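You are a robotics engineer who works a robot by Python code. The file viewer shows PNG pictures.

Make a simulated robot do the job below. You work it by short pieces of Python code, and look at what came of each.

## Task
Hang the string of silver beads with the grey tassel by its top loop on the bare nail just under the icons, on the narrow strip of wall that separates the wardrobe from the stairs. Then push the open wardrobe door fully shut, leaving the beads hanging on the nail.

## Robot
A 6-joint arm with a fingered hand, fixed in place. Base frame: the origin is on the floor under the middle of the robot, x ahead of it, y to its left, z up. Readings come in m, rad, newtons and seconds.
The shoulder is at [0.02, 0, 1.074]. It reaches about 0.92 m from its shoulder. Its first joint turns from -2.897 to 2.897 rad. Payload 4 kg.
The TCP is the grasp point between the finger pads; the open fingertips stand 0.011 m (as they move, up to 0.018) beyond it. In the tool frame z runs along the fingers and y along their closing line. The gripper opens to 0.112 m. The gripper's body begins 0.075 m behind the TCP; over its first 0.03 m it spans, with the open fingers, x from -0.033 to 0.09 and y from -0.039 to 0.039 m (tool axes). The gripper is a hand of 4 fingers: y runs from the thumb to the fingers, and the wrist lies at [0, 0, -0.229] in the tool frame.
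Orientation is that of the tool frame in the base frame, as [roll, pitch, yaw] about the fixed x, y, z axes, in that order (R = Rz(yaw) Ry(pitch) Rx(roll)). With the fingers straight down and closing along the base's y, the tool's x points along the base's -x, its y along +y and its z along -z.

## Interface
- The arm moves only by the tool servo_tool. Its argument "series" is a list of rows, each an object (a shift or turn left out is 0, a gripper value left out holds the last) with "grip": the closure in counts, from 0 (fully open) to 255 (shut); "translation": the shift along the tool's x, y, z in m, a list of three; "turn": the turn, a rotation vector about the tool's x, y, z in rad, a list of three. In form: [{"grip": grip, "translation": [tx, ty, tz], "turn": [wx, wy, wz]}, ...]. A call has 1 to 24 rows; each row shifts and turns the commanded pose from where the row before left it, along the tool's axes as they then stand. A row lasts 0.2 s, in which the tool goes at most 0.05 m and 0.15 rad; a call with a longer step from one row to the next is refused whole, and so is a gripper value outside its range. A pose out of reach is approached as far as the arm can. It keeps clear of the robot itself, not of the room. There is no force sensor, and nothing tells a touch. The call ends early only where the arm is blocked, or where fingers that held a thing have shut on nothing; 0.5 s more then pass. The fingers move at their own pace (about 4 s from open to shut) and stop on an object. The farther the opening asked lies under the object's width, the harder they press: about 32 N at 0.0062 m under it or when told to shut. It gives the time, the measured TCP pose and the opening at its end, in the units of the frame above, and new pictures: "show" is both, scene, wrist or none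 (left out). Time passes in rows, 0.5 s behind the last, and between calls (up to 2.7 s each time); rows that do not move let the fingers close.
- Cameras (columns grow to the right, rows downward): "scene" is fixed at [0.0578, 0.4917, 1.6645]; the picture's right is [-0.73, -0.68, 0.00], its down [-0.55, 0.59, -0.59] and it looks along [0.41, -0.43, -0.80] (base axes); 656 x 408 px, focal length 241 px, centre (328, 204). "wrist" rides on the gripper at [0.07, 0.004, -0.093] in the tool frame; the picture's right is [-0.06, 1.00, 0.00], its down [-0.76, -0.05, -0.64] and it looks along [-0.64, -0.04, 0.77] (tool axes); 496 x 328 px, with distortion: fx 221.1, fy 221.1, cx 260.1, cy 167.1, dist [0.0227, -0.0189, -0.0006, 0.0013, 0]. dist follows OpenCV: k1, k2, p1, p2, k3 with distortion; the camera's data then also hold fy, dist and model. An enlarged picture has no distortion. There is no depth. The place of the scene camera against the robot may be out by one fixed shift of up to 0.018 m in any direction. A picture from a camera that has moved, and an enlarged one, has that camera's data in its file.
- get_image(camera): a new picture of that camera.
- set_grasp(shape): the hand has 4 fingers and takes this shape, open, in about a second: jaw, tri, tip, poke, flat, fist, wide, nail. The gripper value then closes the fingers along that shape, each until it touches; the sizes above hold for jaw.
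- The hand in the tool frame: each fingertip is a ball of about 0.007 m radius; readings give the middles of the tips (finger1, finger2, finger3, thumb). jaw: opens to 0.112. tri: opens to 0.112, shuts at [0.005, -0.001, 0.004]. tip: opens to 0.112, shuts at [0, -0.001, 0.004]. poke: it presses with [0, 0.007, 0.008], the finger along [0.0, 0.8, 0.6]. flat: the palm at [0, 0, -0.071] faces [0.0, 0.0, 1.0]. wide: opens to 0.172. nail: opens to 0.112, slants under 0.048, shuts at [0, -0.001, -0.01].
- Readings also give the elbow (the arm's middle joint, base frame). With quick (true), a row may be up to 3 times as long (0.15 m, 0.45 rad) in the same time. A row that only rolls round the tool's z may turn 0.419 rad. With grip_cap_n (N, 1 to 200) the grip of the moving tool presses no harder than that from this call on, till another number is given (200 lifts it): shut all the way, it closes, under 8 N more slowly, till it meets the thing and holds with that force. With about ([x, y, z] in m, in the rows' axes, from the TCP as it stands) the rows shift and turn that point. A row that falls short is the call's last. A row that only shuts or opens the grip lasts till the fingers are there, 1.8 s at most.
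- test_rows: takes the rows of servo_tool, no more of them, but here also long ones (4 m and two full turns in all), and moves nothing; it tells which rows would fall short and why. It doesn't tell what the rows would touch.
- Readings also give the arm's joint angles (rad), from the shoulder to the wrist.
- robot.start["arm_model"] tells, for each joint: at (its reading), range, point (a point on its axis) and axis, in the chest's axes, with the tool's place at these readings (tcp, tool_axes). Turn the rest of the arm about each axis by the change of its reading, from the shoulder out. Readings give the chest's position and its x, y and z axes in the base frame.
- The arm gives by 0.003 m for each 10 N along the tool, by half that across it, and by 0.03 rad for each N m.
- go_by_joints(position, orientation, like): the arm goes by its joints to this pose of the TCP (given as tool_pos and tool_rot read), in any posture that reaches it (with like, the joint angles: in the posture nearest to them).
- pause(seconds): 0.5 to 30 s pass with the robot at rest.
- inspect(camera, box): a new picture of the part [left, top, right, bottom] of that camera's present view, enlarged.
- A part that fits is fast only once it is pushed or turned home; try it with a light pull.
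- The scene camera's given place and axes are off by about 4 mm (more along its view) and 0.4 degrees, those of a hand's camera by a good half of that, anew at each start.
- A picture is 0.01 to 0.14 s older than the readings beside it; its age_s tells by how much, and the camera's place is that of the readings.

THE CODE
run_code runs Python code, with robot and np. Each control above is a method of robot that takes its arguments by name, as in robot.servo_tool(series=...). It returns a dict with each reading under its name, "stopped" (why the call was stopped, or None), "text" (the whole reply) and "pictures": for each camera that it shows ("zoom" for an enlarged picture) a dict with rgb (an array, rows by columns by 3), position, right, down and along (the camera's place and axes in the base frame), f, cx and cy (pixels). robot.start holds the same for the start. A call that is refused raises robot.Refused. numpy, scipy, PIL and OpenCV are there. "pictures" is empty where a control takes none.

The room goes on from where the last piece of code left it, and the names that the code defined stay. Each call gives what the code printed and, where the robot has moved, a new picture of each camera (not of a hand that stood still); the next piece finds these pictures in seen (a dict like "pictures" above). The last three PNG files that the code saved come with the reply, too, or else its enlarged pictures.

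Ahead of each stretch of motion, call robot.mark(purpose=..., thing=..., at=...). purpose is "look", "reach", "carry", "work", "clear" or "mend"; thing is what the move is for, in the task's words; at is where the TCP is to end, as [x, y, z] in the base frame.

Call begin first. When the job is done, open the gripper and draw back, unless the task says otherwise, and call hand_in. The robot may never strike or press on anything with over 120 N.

Request:
begin()

```text
The code runs in /workdir/runs/start0.
time: 0.0
tool_pos: [0.2922, 0.0181, 1.2902]
tool_rot: [3.141, -0.001, 3.141]
finger_gap: 0.1119
shape: jaw
fingertips: [[0.0194, 0.0619, 0.0051], [0.0003, 0.0618, 0.005], [-0.0192, 0.0621, 0.0053], [0.0002, -0.0637, 0.0025]]
joint angles: [-0.068, -0.164, 0.0, 1.672, 0.0, 1.632, -1.501]
elbow: [-0.0043, -0.0032, 1.4641]
chest position: [0.0011, -0.0003, 1.0739]
chest axes: [[1.0, 0.0, 0.0], [0.0, 1.0, 0.0], [0.0, 0.0, 1.0]]
at 0 s; pictures: scene, wrist
```

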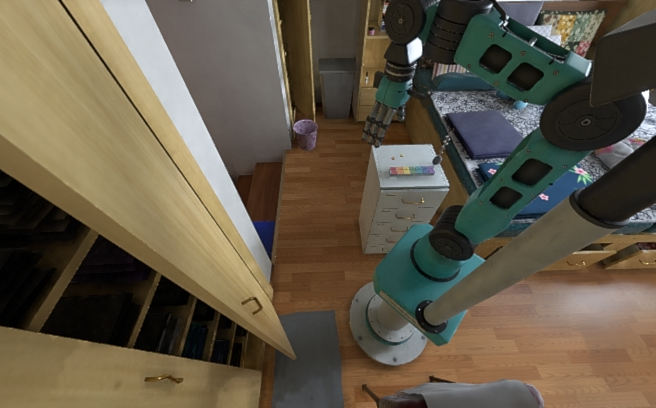

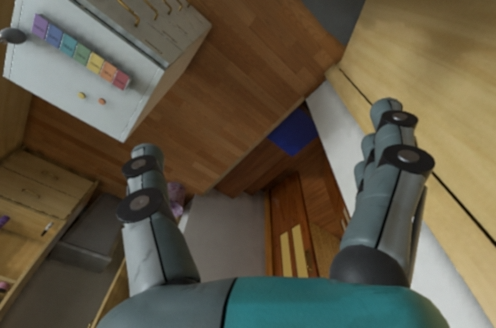

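```python
import json
print({k:v for k,v in robot.start.items() if k not in('pictures','text')})
from PIL import Image
def save(p,n,s=1):
    im=Image.fromarray(p['rgb'])
    if s!=1: im=im.resize((int(im.width*s),int(im.height*s)),Image.LANCZOS)
    im.save(n)
for k,p in robot.start['pictures'].items(): print(k,{a:b for a,b in p.items() if a!='rgb'})
save(robot.start['pictures']['scene'],'s0.png',2.5)
z=robot.inspect(camera='scene',box=[380,100,490,200]); print(z['text']); save(z['pictures']['zoom'],'z1.png')
z=robot.inspect(camera='scene',box=[60,0,320,160]); save(z['pictures']['zoom'],'z2.png')
```

```text
{'stopped': None, 'time': 0.0, 'tool_pos': [0.2922, 0.0181, 1.2902], 'tool_rot': [3.141, -0.001, 3.141], 'finger_gap': 0.1119, 'shape': 'jaw', 'fingertips': [[0.0194, 0.0619, 0.0051], [0.0003, 0.0618, 0.005], [-0.0192, 0.0621, 0.0053], [0.0002, -0.0637, 0.0025]], 'joint angles': [-0.068, -0.164, 0.0, 1.672, 0.0, 1.632, -1.501], 'elbow': [-0.0043, -0.0032, 1.4641], 'chest position': [0.0011, -0.0003, 1.0739], 'chest axes': [[1.0, 0.0, 0.0], [0.0, 1.0, 0.0], [0.0, 0.0, 1.0]], 'arm_model': {'at': [-0.06877, -0.16319, 0.0, 1.67203, -0.0007, 1.63241, -1.50133], 'range': [[-2.86234, 2.86234], [-1.46608, 2.05949], [0.0, 0.0], [0.03491, 2.56563], [-1.46608, 1.46608], [-2.00713, 2.00713], [-3.00197, 3.00197]], 'point': [[0.02, 0.0, -0.1647], [0.02, 0.0, 0.0], [0.0011, -0.0013, 0.115], [-0.0063, -0.0018, 0.3894], [0.2143, 0.0134, 0.4404], [0.2916, 0.0188, 0.4452], [0.2917, 0.0188, 0.3752]], 'axis': [[0.0, 0.0, -1.0], [-0.0688, 0.9976, 0.0], [0.0, 0.0, 0.0], [-0.0688, 0.9976, 0.0], [0.0618, 0.0043, -0.9981], [-0.0694, 0.9976, 0.0], [0.0004, 0.0, -1.0]], 'slides': [False, False, False, False, False, False, False], 'tcp': [0.2917, 0.0188, 0.2165], 'tool_axes': [[-1.0, 0.0, -0.0004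], [0.0, 1.0, 0.0], [0.0004, 0.0, -1.0]]}}
scene {'position': array([0.0578, 0.4917, 1.6645]), 'right': array([-0.7292, -0.6843,  0.    ]), 'down': array([-0.5507,  0.5868, -0.5936]), 'along': array([ 0.4062, -0.4329, -0.8047]), 'f': 240.6, 'cx': 328.0, 'cy': 204.0, 'age_s': 0.046}
wrist {'position': array([0.2221, 0.0237, 1.3825]), 'right': array([6.43e-02, 9.98e-01, 5.00e-04]), 'down': array([ 0.7652, -0.0496,  0.6419]), 'along': array([ 0.6406, -0.0409, -0.7668]), 'f': 221.1, 'cx': 260.1, 'cy': 167.1, 'fy': 221.1, 'dist': array([ 0.0227, -0.0189, -0.0006,  0.0013,  0.    ]), 'model': 'radial', 'age_s': 0.03}
4.08 times; it has an f, cx and cy of its own
at 0 s; pictures: s0.png, z1.png, z2.png
```

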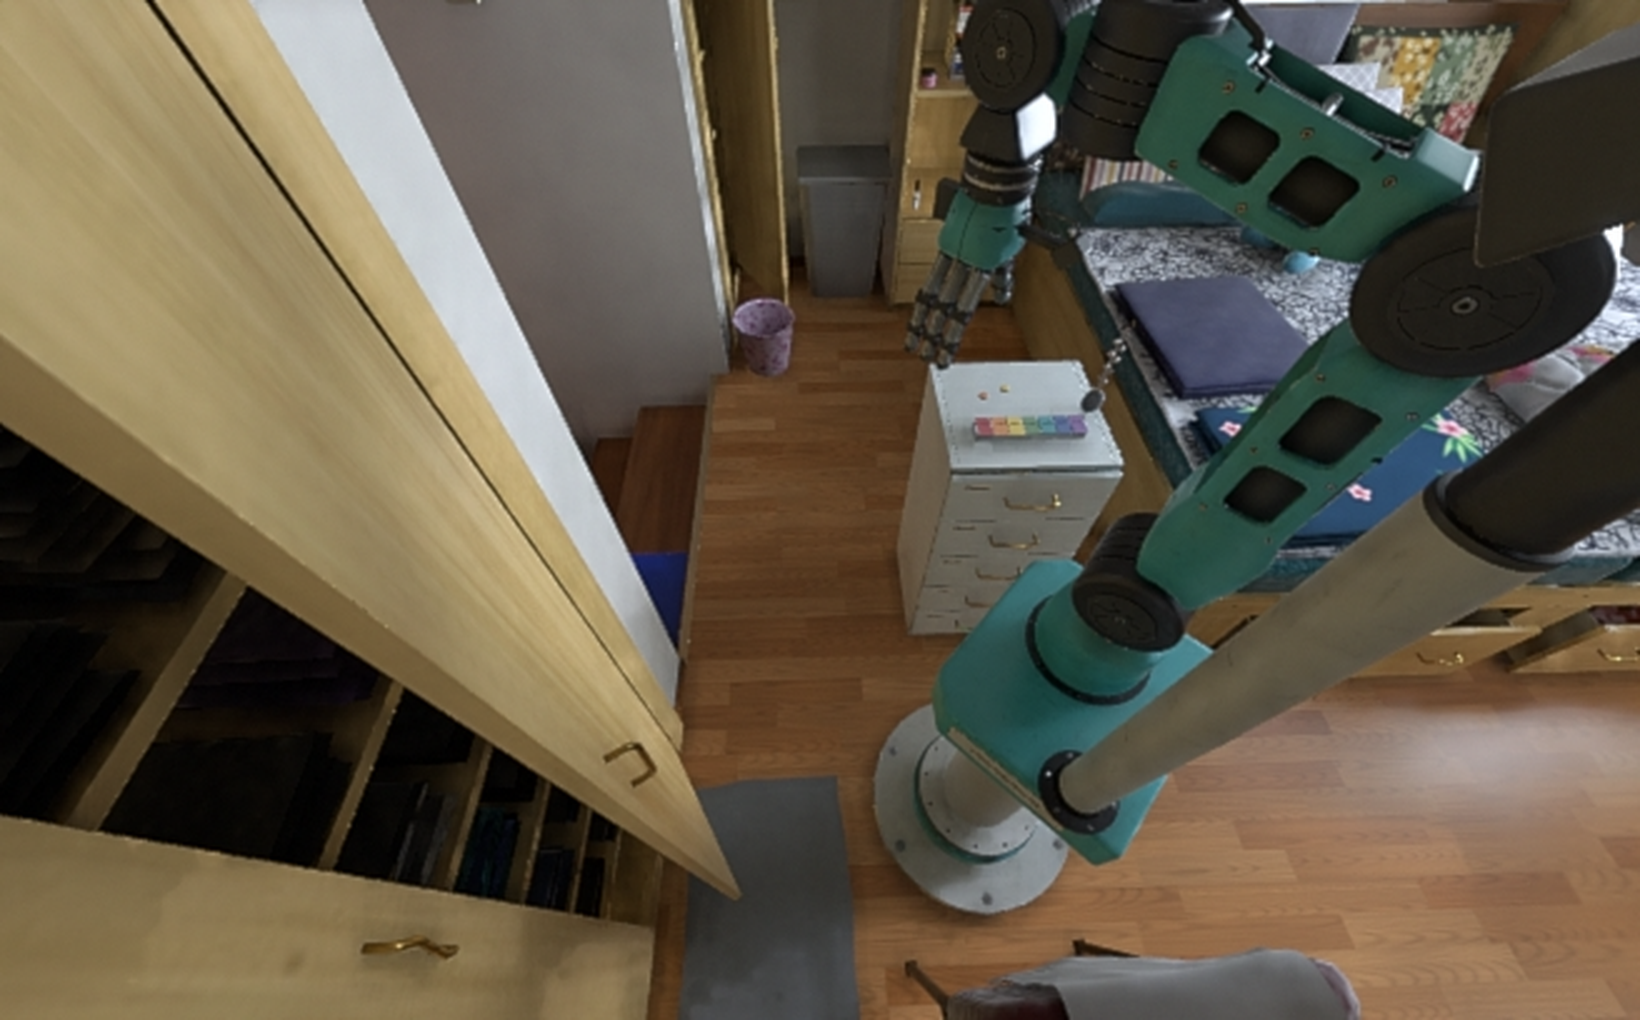

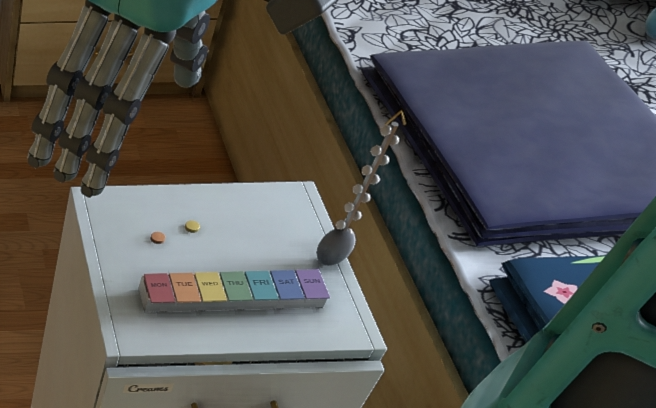

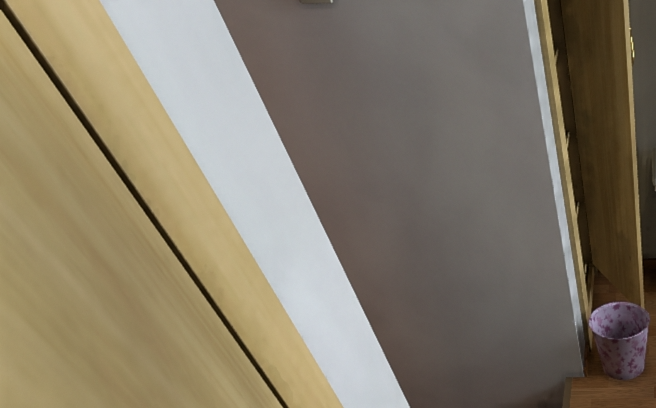

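```python
z=robot.inspect(camera='scene',box=[420,122,465,172]); print(z['text']); zs=z['pictures']['zoom']; save(zs,'z1.png',2)
z=robot.inspect(camera='wrist',box=[0,0,140,100]); print(z['text']); zw=z['pictures']['zoom']; save(zw,'z2.png',2)
save(robot.start['pictures']['wrist'],'w0.png',2.5)
for p in (zs,zw): print({a:b for a,b in p.items() if a!='rgb'},p['rgb'].shape)
```

```text
8.16 times; it has an f, cx and cy of its own
3.03 times; it has an f, cx and cy of its own
{'position': array([0.0578, 0.4917, 1.6645]), 'right': array([-0.7292, -0.6843,  0.    ]), 'down': array([-0.5507,  0.5868, -0.5936]), 'along': array([ 0.4062, -0.4329, -0.8047]), 'f': 1963.3, 'cx': -606.3, 'cy': 669.1, 'age_s': 0.046} (408, 656, 3)
{'position': array([0.2221, 0.0237, 1.3825]), 'right': array([6.43e-02, 9.98e-01, 5.00e-04]), 'down': array([ 0.7652, -0.0496,  0.6419]), 'along': array([ 0.6406, -0.0409, -0.7668]), 'f': 671.0, 'cx': 832.7, 'cy': 526.8, 'age_s': 0.03} (324, 496, 3)
at 0 s; pictures: z1.png, z2.png, w0.png
```

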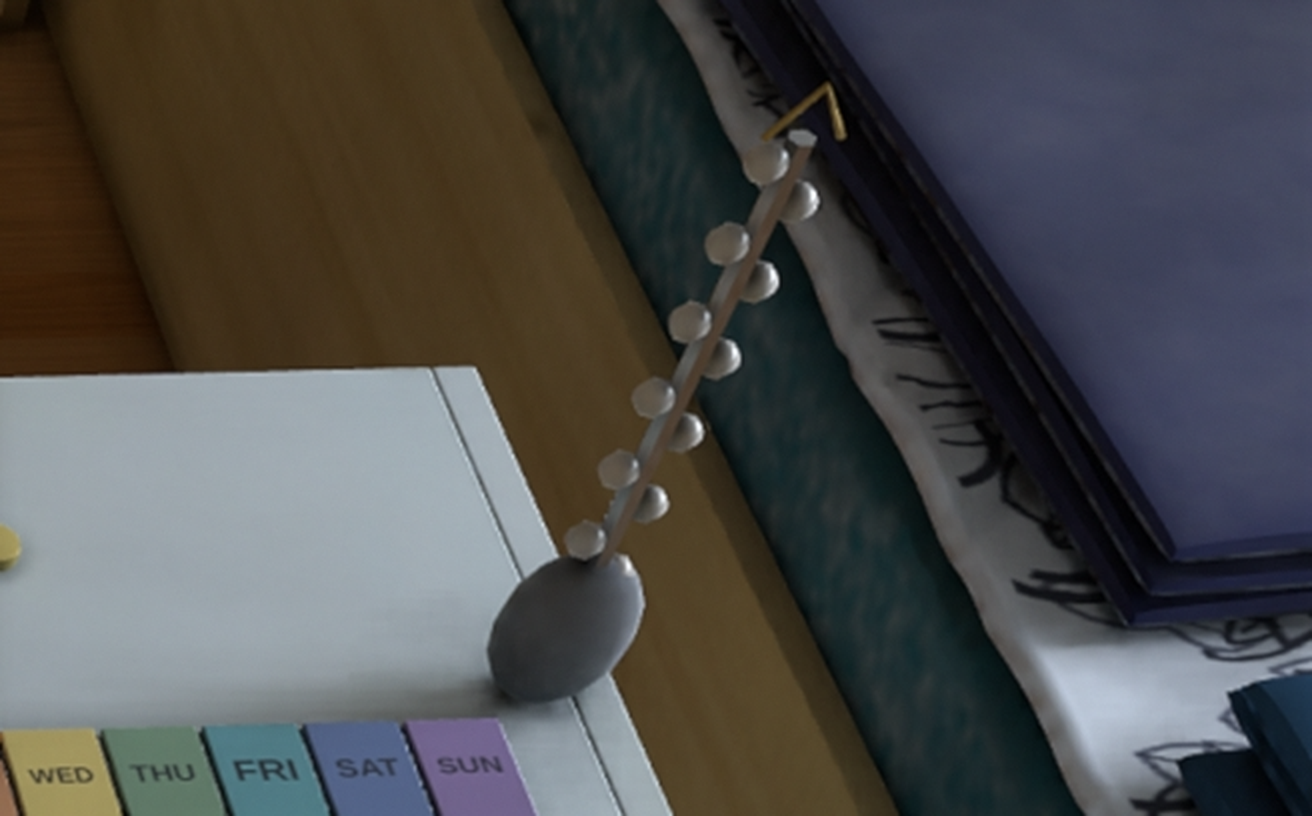

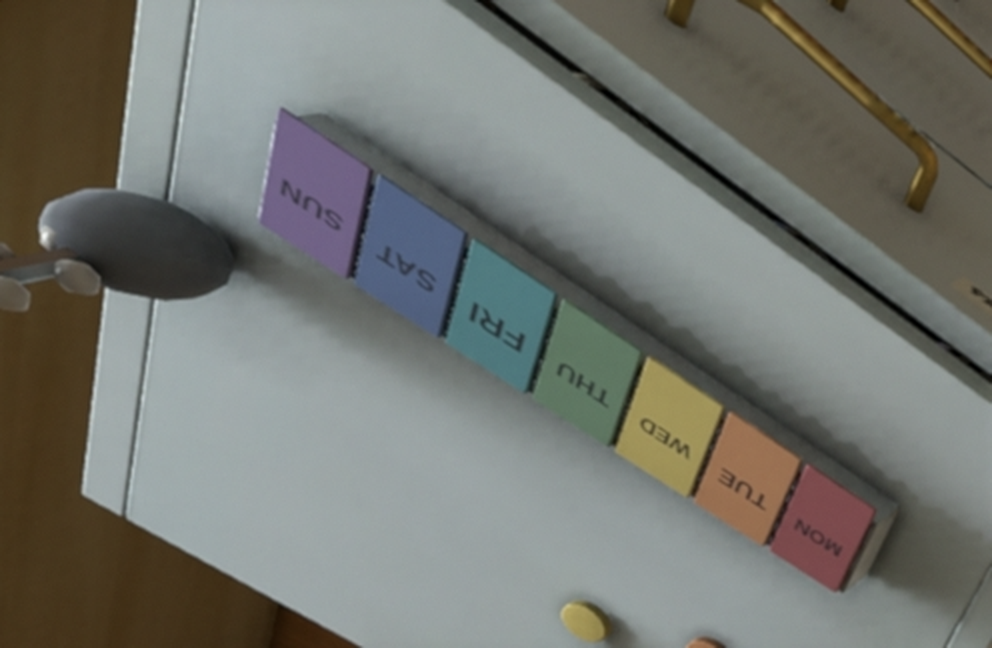

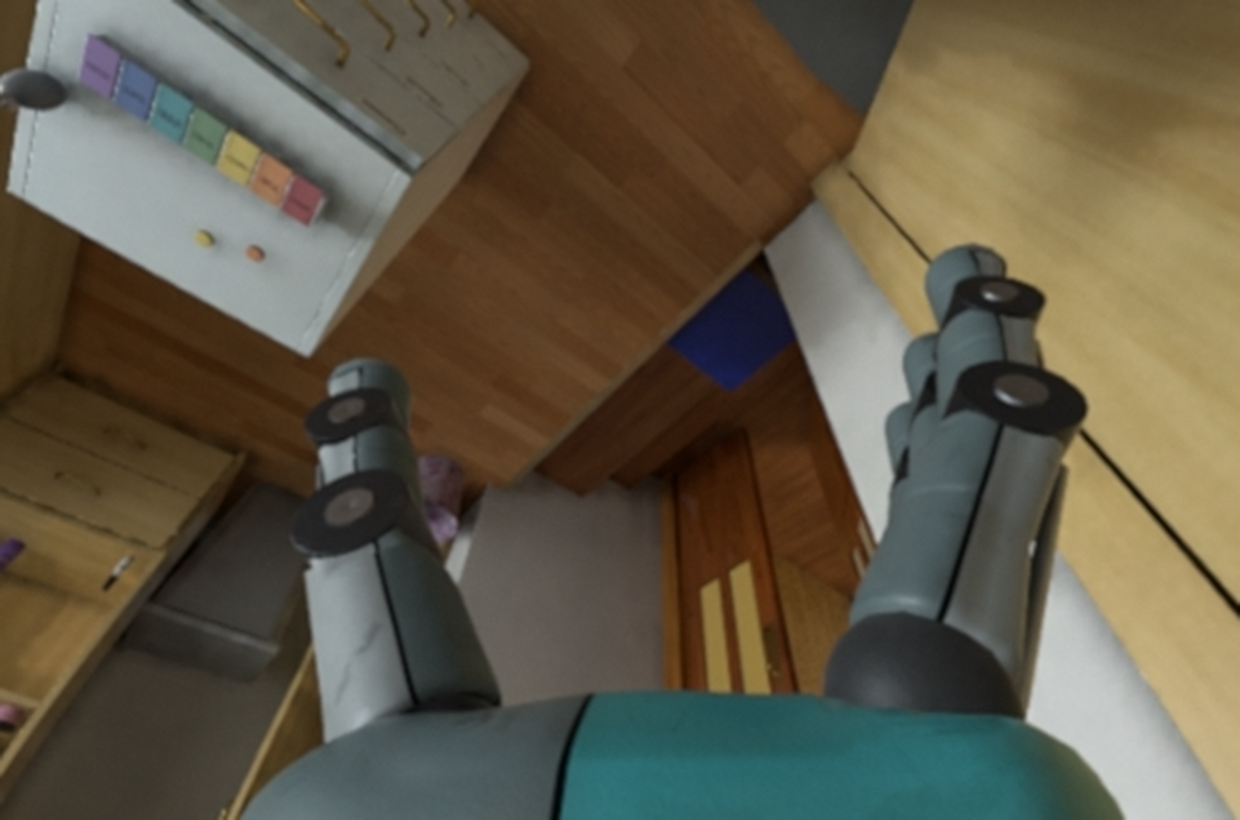

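```python
import cv2
from scipy.spatial.transform import Rotation as Rot
np.set_printoptions(precision=4,suppress=True)
def ray(p,u,v,s=1):
    u=(u+0.5)/s-0.5 if s!=1 else u; v=(v+0.5)/s-0.5 if s!=1 else v
    if 'dist' in p:
        K=np.array([[p['f'],0,p['cx']],[0,p.get('fy',p['f']),p['cy']],[0,0,1]])
        x,y=cv2.undistortPoints(np.array([[[u,v]]],float),K,np.array(p['dist']))[0,0]
    else: x=(u-p['cx'])/p['f']; y=(v-p['cy'])/p['f']
    d=np.array(p['along'])+x*np.array(p['right'])+y*np.array(p['down'])
    return np.array(p['position']),d/np.linalg.norm(d)
def tri(*rs):
    A=np.zeros((3,3));b=np.zeros(3)
    for o,d in rs:
        M=np.eye(3)-np.outer(d,d);A+=M;b+=M@o
    x=np.linalg.solve(A,b)
    return x,[round(float(np.linalg.norm(np.cross(x-o,d))),4) for o,d in rs]
def onz(r,z):
    o,d=r; return o+d*(z-o[2])/d[2]
def proj(p,X):
    q=np.array(X)-p['position']; c=np.array([q@p['right'],q@p['down'],q@p['along']])
    if 'dist' in p:
        K=np.array([[p['f'],0,p['cx']],[0,p.get('fy',p['f']),p['cy']],[0,0,1]])
        return cv2.projectPoints(c[None],np.zeros(3),np.zeros(3),K,np.array(p['dist']))[0][0,0]
    return np.array([p['cx']+p['f']*c[0]/c[2],p['cy']+p['f']*c[1]/c[2]])
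S0=robot.start['pictures']['scene'];W0=robot.start['pictures']['wrist']
print('tassel c',tri(ray(zs,566,628,2),ray(zw,137,244,2)))
print('sun far-out corner',tri(ray(zs,498,719,2),ray(zw,260,219,2)))
print('top corner',tri(ray(zs,474,367,2),ray(zw,83,493,2)))
print('top corner2',tri(ray(S0,931,364,2.5),ray(W0,309,355,2.5)))
print('top corner3',tri(ray(S0,950,470,2.5),ray(W0,410,175,2.5)))
T=tri(ray(zs,566,628,2),ray(zw,137,244,2))[0]
for n,uv in dict(rodtop=(802,138),apex=(828,87),l=(765,137),r=(842,138),rodbot=(605,560),bot=(530,700)).items():
    o,d=ray(zs,*uv,2); print(n,tri((o,d),(T,np.array([0,0,1.]))))
for n,uv in dict(doorbot=(741,897),hinge=(683,750),wallb1=(676,705),wallb2=(680,660),ward=(655,928),ward2=(648,1018),stair=(712,378)).items():
    print(n,onz(ray(S0,*uv,2.5),0),onz(ray(S0,*uv,2.5),0.08))
for n,uv in dict(wallb1=(815,200),wallb2=(762,247),wardb=(812,182),hinge=(848,170),stair=(500,484)).items():
    print(n,onz(ray(W0,*uv,2.5),0),onz(ray(W0,*uv,2.5),0.08))
```

```text
tassel c (array([ 0.2732, -0.5439,  0.8128]), [0.0013, 0.0013])
sun far-out corner (array([ 0.2683, -0.4903,  0.8155]), [0.0013, 0.0013])
top corner (array([ 0.3563, -0.6385,  0.8108]), [0.0014, 0.0014])
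top corner2 (array([ 0.5947, -0.4421,  0.7833]), [0.0055, 0.0055])
top corner3 (array([ 0.3932, -0.2455,  0.7561]), [0.0054, 0.0054])
rodtop (array([ 0.2733, -0.5439,  0.9946]), [0.0001, 0.0001])
apex (array([ 0.2732, -0.5439,  1.0111]), [0.0, 0.0])
l (array([ 0.2776, -0.5429,  0.9916]), [0.0045, 0.0045])
r (array([ 0.2687, -0.5448,  0.9983]), [0.0045, 0.0045])
rodbot (array([ 0.272 , -0.5441,  0.8425]), [0.0013, 0.0013])
bot (array([ 0.2727, -0.544 ,  0.7829]), [0.0005, 0.0005])
doorbot [0.2673 0.5403 0.    ] [0.2572 0.538  0.08  ]
hinge [0.6242 0.4233 0.    ] [0.597  0.4266 0.08  ]
wallb1 [0.7324 0.3602 0.    ] [0.7    0.3665 0.08  ]
wallb2 [0.8274 0.2693 0.    ] [0.7905 0.28   0.08  ]
ward [0.3658 0.7143 0.    ] [0.351  0.7036 0.08  ]
ward2 [0.2506 0.8213 0.    ] [0.2414 0.8055 0.08  ]
stair [ 1.6874 -0.5922  0.    ] [ 1.6091 -0.5401  0.08  ]
wallb1 [0.709  0.3938 0.    ] [0.6809 0.3723 0.08  ]
wallb2 [0.8194 0.2729 0.    ] [0.7848 0.2585 0.08  ]
wardb [0.6661 0.3812 0.    ] [0.6404 0.3605 0.08  ]
hinge [0.6446 0.4623 0.    ] [0.6201 0.4369 0.08  ]
stair [ 1.6501 -0.6151  0.    ] [ 1.5675 -0.5781  0.08  ]
at 0 s; pictures: none, as the robot has not moved
```

```python
for z_ in (0.993,0.995,0.997):
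    l=onz(ray(zs,765,137,2),z_);r=onz(ray(zs,842,138,2),z_);print(l,r,(l+r)/2,np.linalg.norm(l-r),np.degrees(np.arctan2(*(l-r)[[1,0]])))
n=np.array([-0.729,-0.684,0]);P0=np.array([0.82,0.272,0])
def onp(r,P,n):
    o,d=r;return o+d*((P-o)@n)/(d@n)
for uv in [(255,0),(365,0),(310,0)]: print(onp(ray(S0,*uv,2.5),P0,n))
ims=[]
for b in ([90,0,200,68],[130,60,240,128],[165,120,275,188],[190,180,300,248]):
    ims.append(robot.inspect(camera='scene',box=b)['pictures']['zoom']['rgb'])
Image.fromarray(np.vstack([np.hstack(ims[:2]),np.hstack(ims[2:])])).save('z1.png')
zl=robot.inspect(camera='scene',box=[438,122,462,142])['pictures']['zoom'];save(zl,'z2.png',2)
```

```text
[ 0.2815 -0.5398  0.993 ] [ 0.2659 -0.5538  0.993 ] [ 0.2737 -0.5468  0.993 ] 0.02100312719954971 41.97902917427098
[ 0.2809 -0.5367  0.995 ] [ 0.2653 -0.5507  0.995 ] [ 0.2731 -0.5437  0.995 ] 0.020940571347875626 41.97902917427074
[ 0.2802 -0.5336  0.997 ] [ 0.2647 -0.5476  0.997 ] [ 0.2724 -0.5406  0.997 ] 0.02087801549620169 41.979029174270956
[0.7302 0.3677 1.5349]
[0.8211 0.2709 1.5036]
[0.7707 0.3245 1.5209]
at 0 s; pictures: z1.png, z2.png
```

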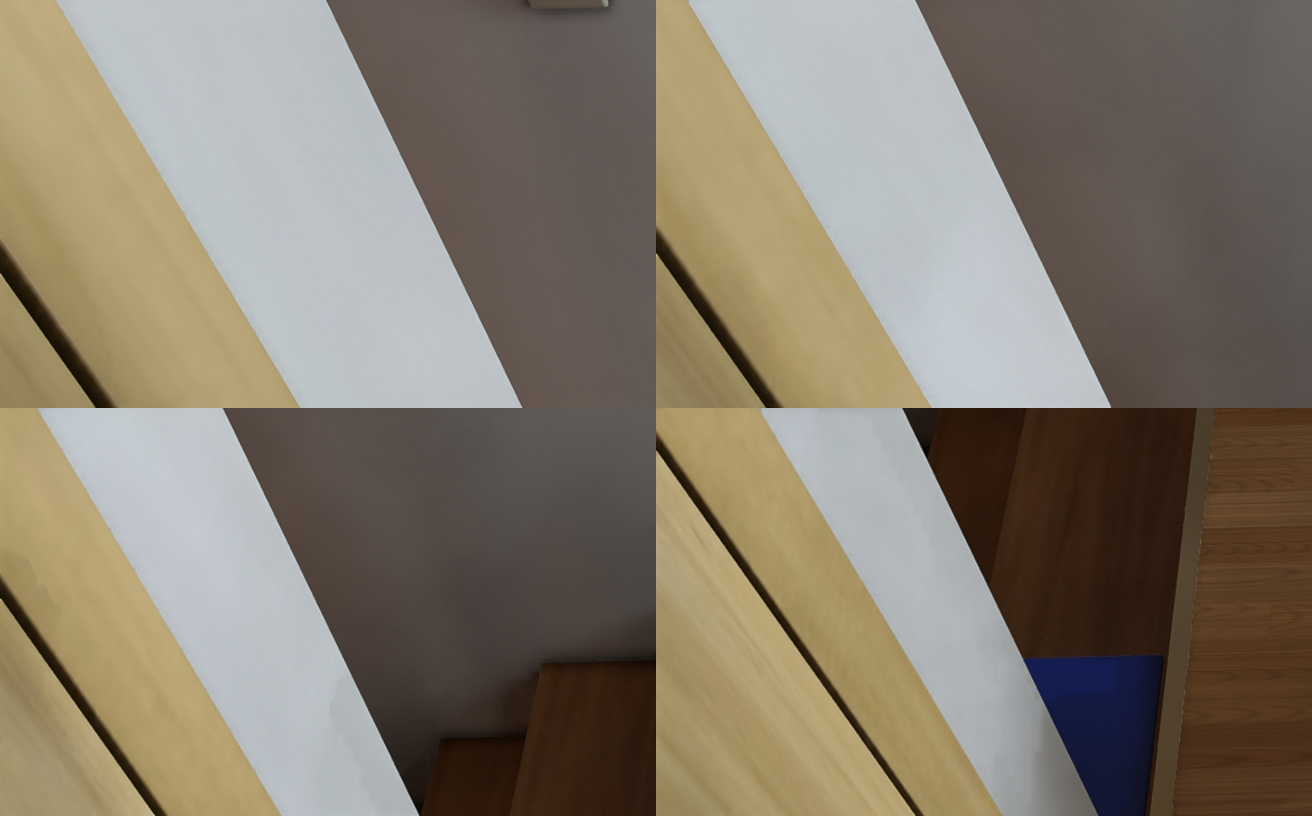

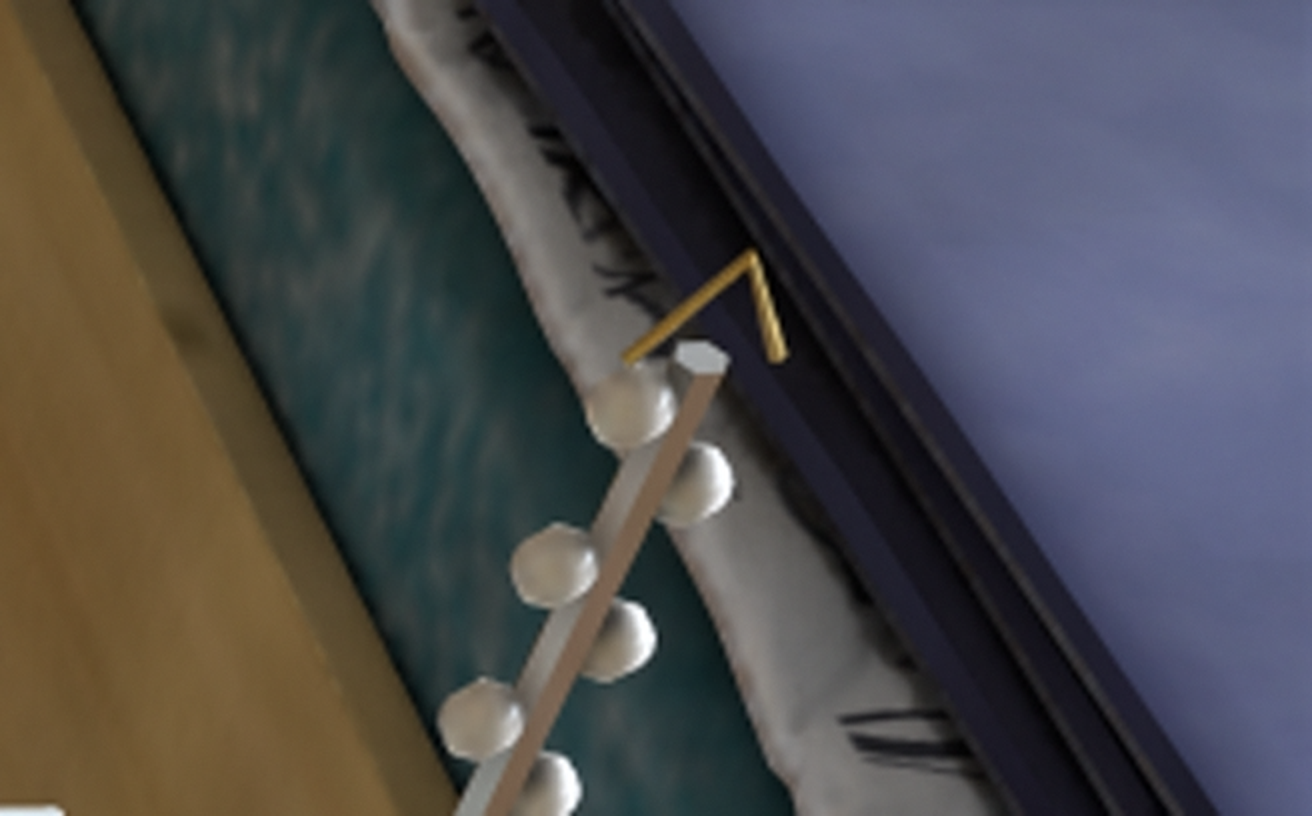

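```python
from scipy.optimize import least_squares
AM=robot.start['arm_model'];CH=np.array(robot.start['chest position'])
q_at=np.array(AM['at']);QR=np.array(AM['range']);IDX=[0,1,3,4,5,6]
def fk(q,pts=False):
    R=np.eye(3);t=np.zeros(3);P=[]
    for i in range(7):
        a=np.array(AM['axis'][i]);p=np.array(AM['point'][i]);P.append(R@p+t+CH)
        if np.linalg.norm(a)<.5: continue
        Ri=Rot.from_rotvec(a/np.linalg.norm(a)*(q[i]-q_at[i])).as_matrix()
        t=t+R@(p-Ri@p);R=R@Ri
    pos=R@np.array(AM['tcp'])+t+CH;Rt=R@np.array(AM['tool_axes']).T
    Rt=Rot.from_matrix(Rt).as_matrix()
    return (pos,Rt,np.array(P)) if pts else (pos,Rt)
def ik(p,R,q0):
    def full(x):
        q=np.zeros(7);q[IDX]=x;return q
    def f(x):
        a,b=fk(full(x));return np.r_[a-p,0.3*Rot.from_matrix(b.T@R).as_rotvec()]
    x0=np.clip(np.array(q0)[IDX],QR[IDX,0]+1e-3,QR[IDX,1]-1e-3)
    s=least_squares(f,x0,bounds=(QR[IDX,0],QR[IDX,1]))
    return full(s.x),np.linalg.norm(s.fun)
def hand(az,el,roll=0):
    # tool z at azimuth az, elevation el (deg); tool x (camera side) down for roll 0
    az,el=np.radians([az,el]);z=np.array([np.cos(az)*np.cos(el),np.sin(az)*np.cos(el),np.sin(el)])
    y=np.array([-np.sin(az),np.cos(az),0]);x=np.cross(y,z)
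    return np.c_[x,y,z]@Rot.from_euler('z',roll,degrees=True).as_matrix()
q0=np.array(robot.start['joint angles']);print(fk(q0))
for el in (-20,-10,0,10,20):
    for z_ in (0.82,0.87,0.92):
        q,e=ik(np.array([0.273,-0.544,z_]),hand(-48,el),[1.1,1,0,1.5,0,-1,-1.5]);print(el,z_,q,round(e,4),fk(q,1)[2][5])
for el in (0,10,20,30):
  for az in (43,33,23):
    for z_ in np.arange(1.6,1.2,-0.005):
        q,e=ik(np.array([0.76,0.31,z_]),hand(az,el),[-.4,.8,0,.5,0,0,-1.5])
        if e<5e-4: print(el,az,round(z_,3),q);break
zt=robot.inspect(camera='scene',box=[426,150,448,170])['pictures']['zoom'];save(zt,'z1.png',2)
zh=robot.inspect(camera='scene',box=[350,50,450,155])['pictures']['zoom'];save(zh,'z2.png',2)
```

```text
(array([0.2927, 0.0182, 1.2906]), array([[-1.    ,  0.0018,  0.0016],
       [ 0.0018,  1.    ,  0.0001],
       [-0.0016,  0.0001, -1.    ]]))
-20 0.82 [ 1.473   1.2583  0.      1.9825 -1.1266 -0.9052 -2.8443] 0.0 [ 0.1293 -0.3843  0.8983]
-20 0.87 [ 1.4662  1.1143  0.      2.0623 -1.0523 -0.8815 -2.7484] 0.0 [ 0.1293 -0.3843  0.9483]
-20 0.92 [ 1.4556  0.9653  0.      2.1165 -0.9527 -0.8393 -2.6172] 0.0 [ 0.1293 -0.3843  0.9982]
-10 0.82 [ 1.4921  1.3689  0.      1.8754 -1.3446 -0.9064 -3.002 ] 0.0217 [ 0.128  -0.3935  0.8715]
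-10 0.87 [ 1.4949  1.2425  0.      1.9891 -1.3444 -0.9048 -3.002 ] 0.0161 [ 0.1265 -0.3886  0.9202]
-10 0.92 [ 1.5     1.1251  0.      2.084  -1.3488 -0.901  -3.002 ] 0.0069 [ 0.1241 -0.3814  0.9649]
0 0.82 [ 1.504   1.479   0.      1.6793 -1.4592 -0.8661 -3.002 ] 0.0518 [ 0.1264 -0.4178  0.8393]
0 0.87 [ 1.5019  1.3284  0.      1.8323 -1.4457 -0.8742 -3.002 ] 0.0492 [ 0.1268 -0.4128  0.8968]
0 0.92 [ 1.5022  1.1938  0.      1.9544 -1.44   -0.8808 -3.002 ] 0.0419 [ 0.1261 -0.4047  0.9481]
10 0.82 [ 1.1573  1.5033  0.      1.7803  0.7928 -2.0071 -0.7725] 0.0051 [ 0.1262 -0.3774  0.7821]
10 0.87 [ 1.1579  1.376   0.      1.9038  0.7998 -2.0071 -0.7649] 0.0041 [ 0.1254 -0.377   0.8321]
10 0.92 [ 1.1601  1.2561  0.      2.0034  0.8352 -2.005  -0.7262] 0.0 [ 0.1223 -0.3767  0.8803]
20 0.82 [ 1.1454  1.5658  0.      1.6268  0.6278 -2.0071 -0.8953] 0.0308 [ 0.1493 -0.3937  0.7503]
20 0.87 [ 1.1444  1.4241  0.      1.7778  0.6182 -2.0071 -0.9066] 0.0316 [ 0.1496 -0.3918  0.805 ]
20 0.92 [ 1.1456  1.2939  0.      1.8998  0.6301 -2.0071 -0.8935] 0.0276 [ 0.147  -0.3891  0.8561]
0 43 1.41 [-0.1917  0.8923  0.      0.3771 -0.5798  0.2545 -1.4075]
0 33 1.45 [-0.2861  0.8421  0.      0.348  -0.3109  0.3641 -1.4569]
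0 23 1.465 [-0.395   0.8406  0.      0.2995 -0.0071  0.4308 -1.5679]
10 43 1.45 [-0.1983  0.9329  0.      0.286  -0.5477  0.1264 -1.3875]
10 33 1.485 [-0.2911  0.8458  0.      0.3585 -0.2851  0.1775 -1.4683]
10 23 1.5 [-0.3951  0.8575  0.      0.2801 -0.0065  0.2587 -1.5681]
20 43 1.475 [-0.2122  0.9563  0.      0.2863 -0.5038 -0.0636 -1.4044]
20 33 1.51 [-0.2992  0.89    0.      0.3126 -0.2597  0.0063 -1.4723]
20 23 1.52 [-0.3953  0.8525  0.      0.3611 -0.0058  0.0081 -1.5687]
30 43 1.485 [-0.2309  1.0116  0.      0.2593 -0.461  -0.2584 -1.4185]
30 33 1.52 [-0.3101  0.9672  0.      0.2376 -0.233  -0.1685 -1.4753]
30 23 1.53 [-0.3955  0.9216  0.      0.3059 -0.0052 -0.1802 -1.5688]
at 0 s; pictures: z1.png, z2.png
```

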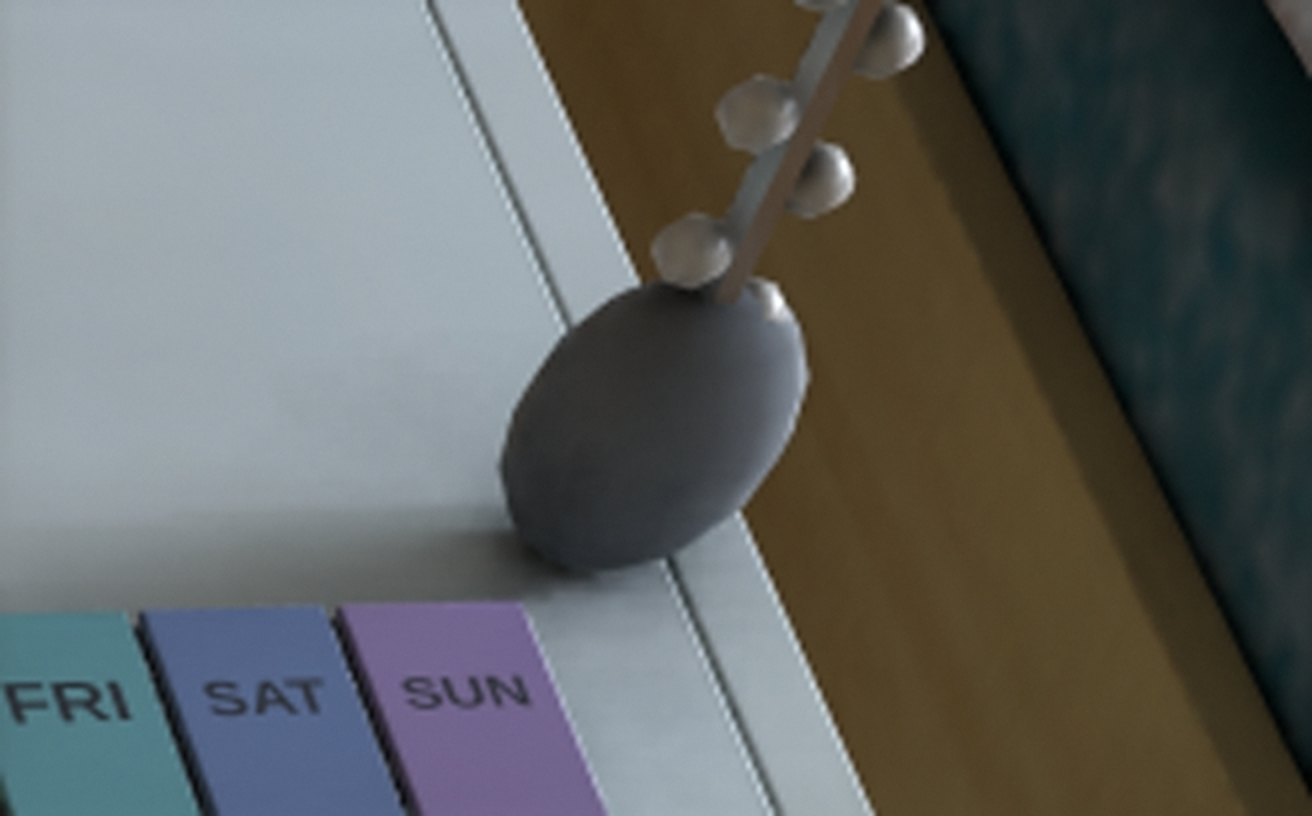

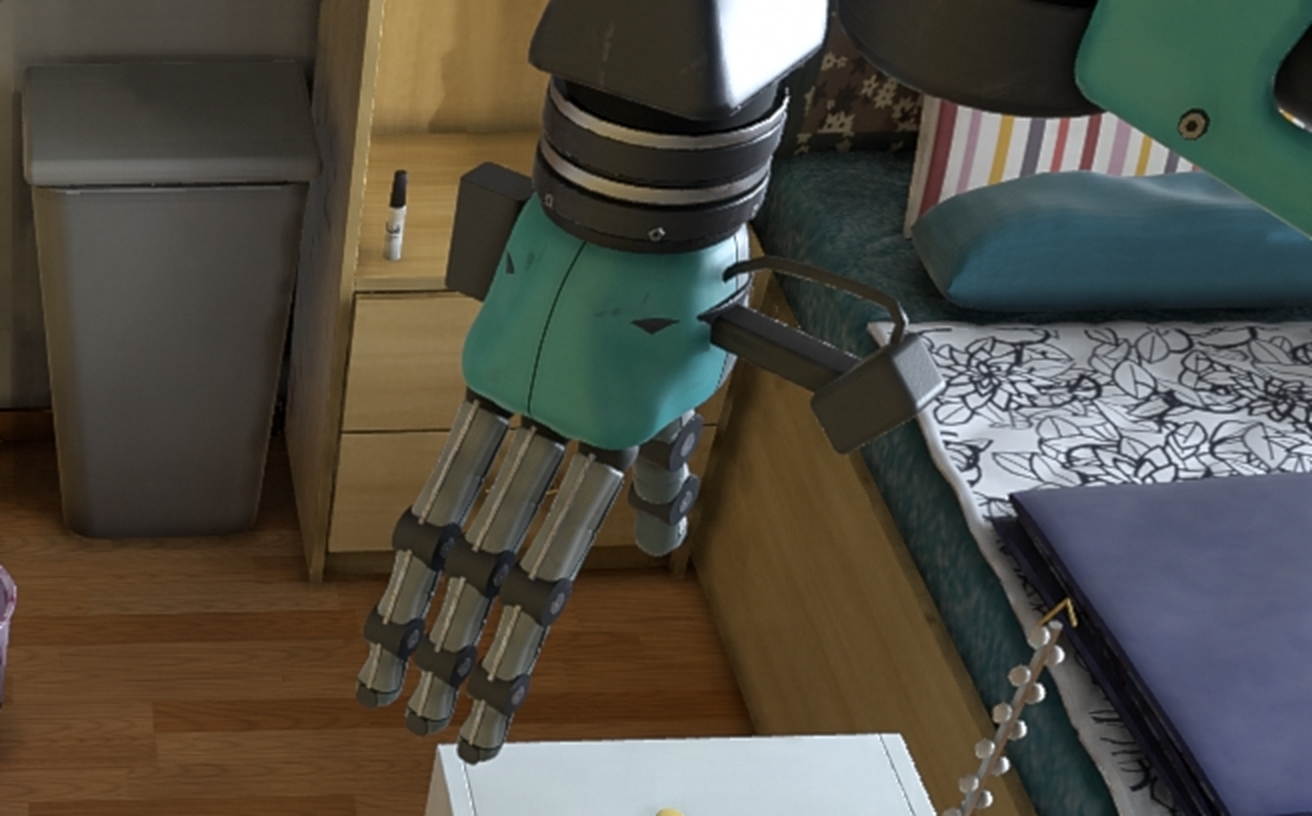

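```python
def pose(r):
    return np.array(r['tool_pos']),Rot.from_euler('xyz',r['tool_rot']).as_matrix()
p_s,R_s=pose(robot.start)
CAMP=R_s.T@(W0['position']-p_s);CAMA={k:R_s.T@W0[k] for k in('right','down','along')}
def camat(p,R):
    c=dict(W0);c['position']=p+R@CAMP
    for k in CAMA:c[k]=R@CAMA[k]
    return c
for q in ([0.05,0.05,0,2.0,0,-0.2,-1.57],[0.0,0.0,0,2.0,0,-0.3,-1.57],[0.0,0.0,0,2.1,0,-0.45,-1.57],[0.05,0.0,0,2.2,0,-0.55,-1.57],[0.05,-0.1,0,2.0,0,-0.25,-1.57]):
    p,R=fk(q);c=camat(p,R)
    print(q,p,np.degrees(np.arcsin(R[2,2])),c['position'],[proj(c,[0.77,0.32,z_]).round() for z_ in(1.52,1.6,1.7)])
for n_,uv in dict(fr=(1122,463),fl=(950,468),bl=(931,364),br=(1079,361)).items(): print(n_,onz(ray(S0,*uv,2.5),0.778))
for uv in [(260,219),(281,108)]: print(onz(ray(zw,*uv,2),0.808))
```

```text
[0.05, 0.05, 0, 2.0, 0, -0.2, -1.57] [ 0.5816 -0.0283  1.2911] -15.993962347622727 [ 0.474  -0.0173  1.249 ] [array([496., 241.]), array([479., 277.]), array([461., 314.])]
[0.0, 0.0, 0, 2.0, 0, -0.3, -1.57] [ 0.5748 -0.0003  1.3413] -7.399595451590774 [0.4743 0.0054 1.2836] [array([464., 182.]), array([445., 217.]), array([427., 252.])]
[0.0, 0.0, 0, 2.1, 0, -0.45, -1.57] [ 0.5654 -0.0003  1.3242] -4.534806426452875 [0.4679 0.0054 1.2616] [array([454., 178.]), array([436., 211.]), array([418., 243.])]
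[0.05, 0.0, 0, 2.2, 0, -0.55, -1.57] [ 0.5513 -0.0268  1.297 ] -4.5348063778959125 [ 0.4542 -0.0163  1.2343] [array([470., 191.]), array([451., 221.]), array([431., 251.])]
[0.05, -0.1, 0, 2.0, 0, -0.25, -1.57] [ 0.544  -0.0264  1.3839] -4.534806528760279 [ 0.447  -0.0159  1.3212] [array([493., 146.]), array([469., 185.]), array([445., 223.])]
fr [ 0.1569 -0.4704  0.778 ]
fl [ 0.3934 -0.231   0.778 ]
bl [ 0.6044 -0.4507  0.778 ]
br [ 0.3685 -0.6861  0.778 ]
[ 0.2699 -0.496   0.808 ]
[ 0.2385 -0.4641  0.808 ]
at 0 s; pictures: none, as the robot has not moved
```

```python
CMD=[p_s.copy(),R_s.copy()]
def rows_from(poses,grips=None,start=None):
    p,R=start or CMD;rows=[]
    for i,(a,b) in enumerate(poses):
        r={'translation':(R.T@(a-p)).tolist(),'turn':Rot.from_matrix(R.T@b).as_rotvec().tolist()}
        if grips is not None and grips[i] is not None:r['grip']=int(grips[i])
        rows.append(r);p,R=a,b
    return rows
def timed(fn,vs=0.045,vr=0.135,ramp=2.0,minn=2):
    # sample path fn(s), s in 0..1, with eased ends
    ss=np.linspace(0,1,201);P=[fn(s) for s in ss]
    c=np.r_[0,np.cumsum([max(np.linalg.norm(b[0]-a[0])/vs,Rot.from_matrix(a[1].T@b[1]).magnitude()/vr,1e-9) for a,b in zip(P,P[1:])])]
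    n=minn
    while True:
        k=np.arange(n)+.5;w=np.minimum(1,np.minimum(k+.25,n-k+.25)/ramp)
        if w.sum()>=c[-1]:break
        n+=1
    return [fn(np.interp(x,c,ss)) for x in np.cumsum(w)/w.sum()*c[-1]]
def line(p1,R1,start=None):
    p0,R0=start or CMD;p0=p0.copy();R0=R0.copy();w=Rot.from_matrix(R0.T@R1).as_rotvec()
    return lambda s:(p0+s*(np.array(p1)-p0),R0@Rot.from_rotvec(s*w).as_matrix())
def run(poses,grips=None,**kw):
    global last
    for i in range(0,len(poses),24):
        rows=rows_from(poses[i:i+24],None if grips is None else grips[i:i+24])
        last=robot.servo_tool(series=rows,**kw)
        CMD[:]=[x.copy() for x in poses[i:i+24][-1]]
        p,R=pose(last)
        print('t',last['time'],'pos',p,'err',p-CMD[0],Rot.from_matrix(CMD[1].T@R).as_rotvec(),'gap',last['finger_gap'],'q',last['joint angles'],last['stopped'])
        if last['stopped']: print(last['text']);CMD[:]=[p,R];break
    return last
q1=np.array([0.03,0.0,0,2.15,0,-0.52,-1.57])
def jpath(qa,qb):
    pa,Ra=fk(qa);dp=CMD[0]-pa;dw=Rot.from_matrix(Ra.T@CMD[1]).as_rotvec()
    def f(s):
        p,R=fk(qa+s*(qb-qa));return p+(1-s)*dp,R@Rot.from_rotvec((1-s)*dw).as_matrix()
    return f
ps=timed(jpath(q0,q1));print(len(ps),robot.test_rows(series=rows_from(ps))['text'])
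robot.mark(purpose='reach',thing='string of silver beads',at=ps[-1][0].tolist())
r=run(ps,show='wrist');W1=r['pictures']['wrist'];save(W1,'w1.png',2.5)
```

```text
13 every row is in reach
fingertips at the last pose, as now bent (base frame): [[0.564, 0.046, 1.297], [0.566, 0.046, 1.316], [0.567, 0.046, 1.335], [0.56, -0.079, 1.316]]
t 3.0 pos [ 0.5585 -0.0157  1.316 ] err [-0.0006  0.0007  0.001 ] [-0.0028 -0.0014 -0.0023] gap 0.1119 q [0.031, 0.003, 0.0, 2.147, -0.003, -0.52, -1.574] None
at 3 s; pictures: scene, wrist, w1.png
```

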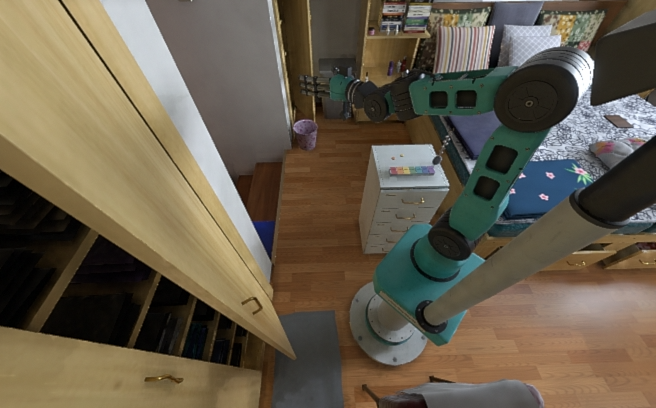

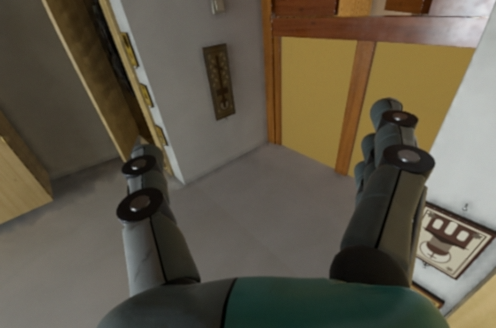

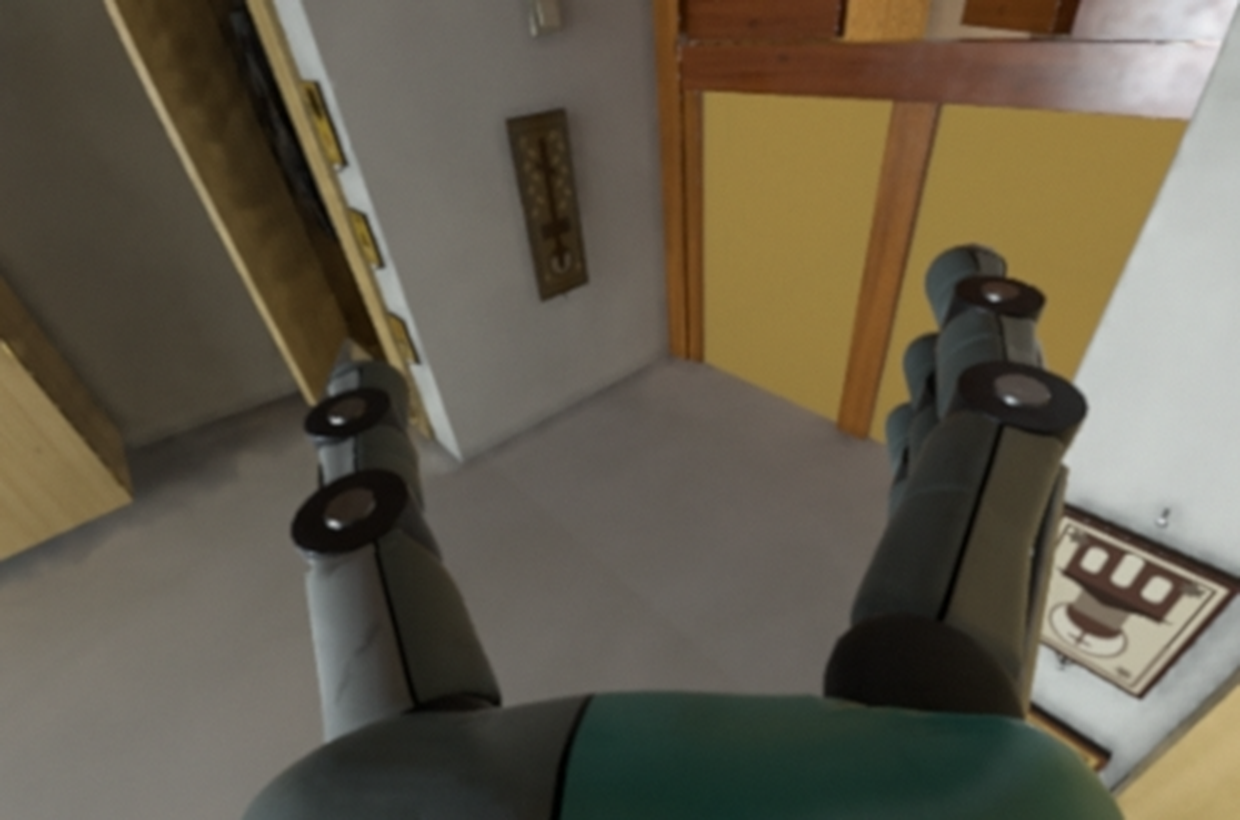

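```python
N1=robot.inspect(camera='wrist',box=[440,188,490,226])['pictures']['zoom'];save(N1,'z1.png',2.5)
N1b=robot.inspect(camera='wrist',box=[400,130,496,328])['pictures']['zoom'];save(N1b,'z2.png',2.5)
print(onp(ray(W1,1166,512,2.5),P0,n))
for uv in [(1240,10),(1080,380),(1240,668),(1112,785)]:print(onp(ray(W1,*uv,2.5),P0,n))
```

```text
[0.7575 0.3386 1.5719]
[0.8149 0.2775 1.2688]
[0.8135 0.2789 1.4908]
[0.6965 0.4037 1.6801]
[0.6983 0.4017 1.9009]
at 3 s; pictures: z1.png, z2.png
```

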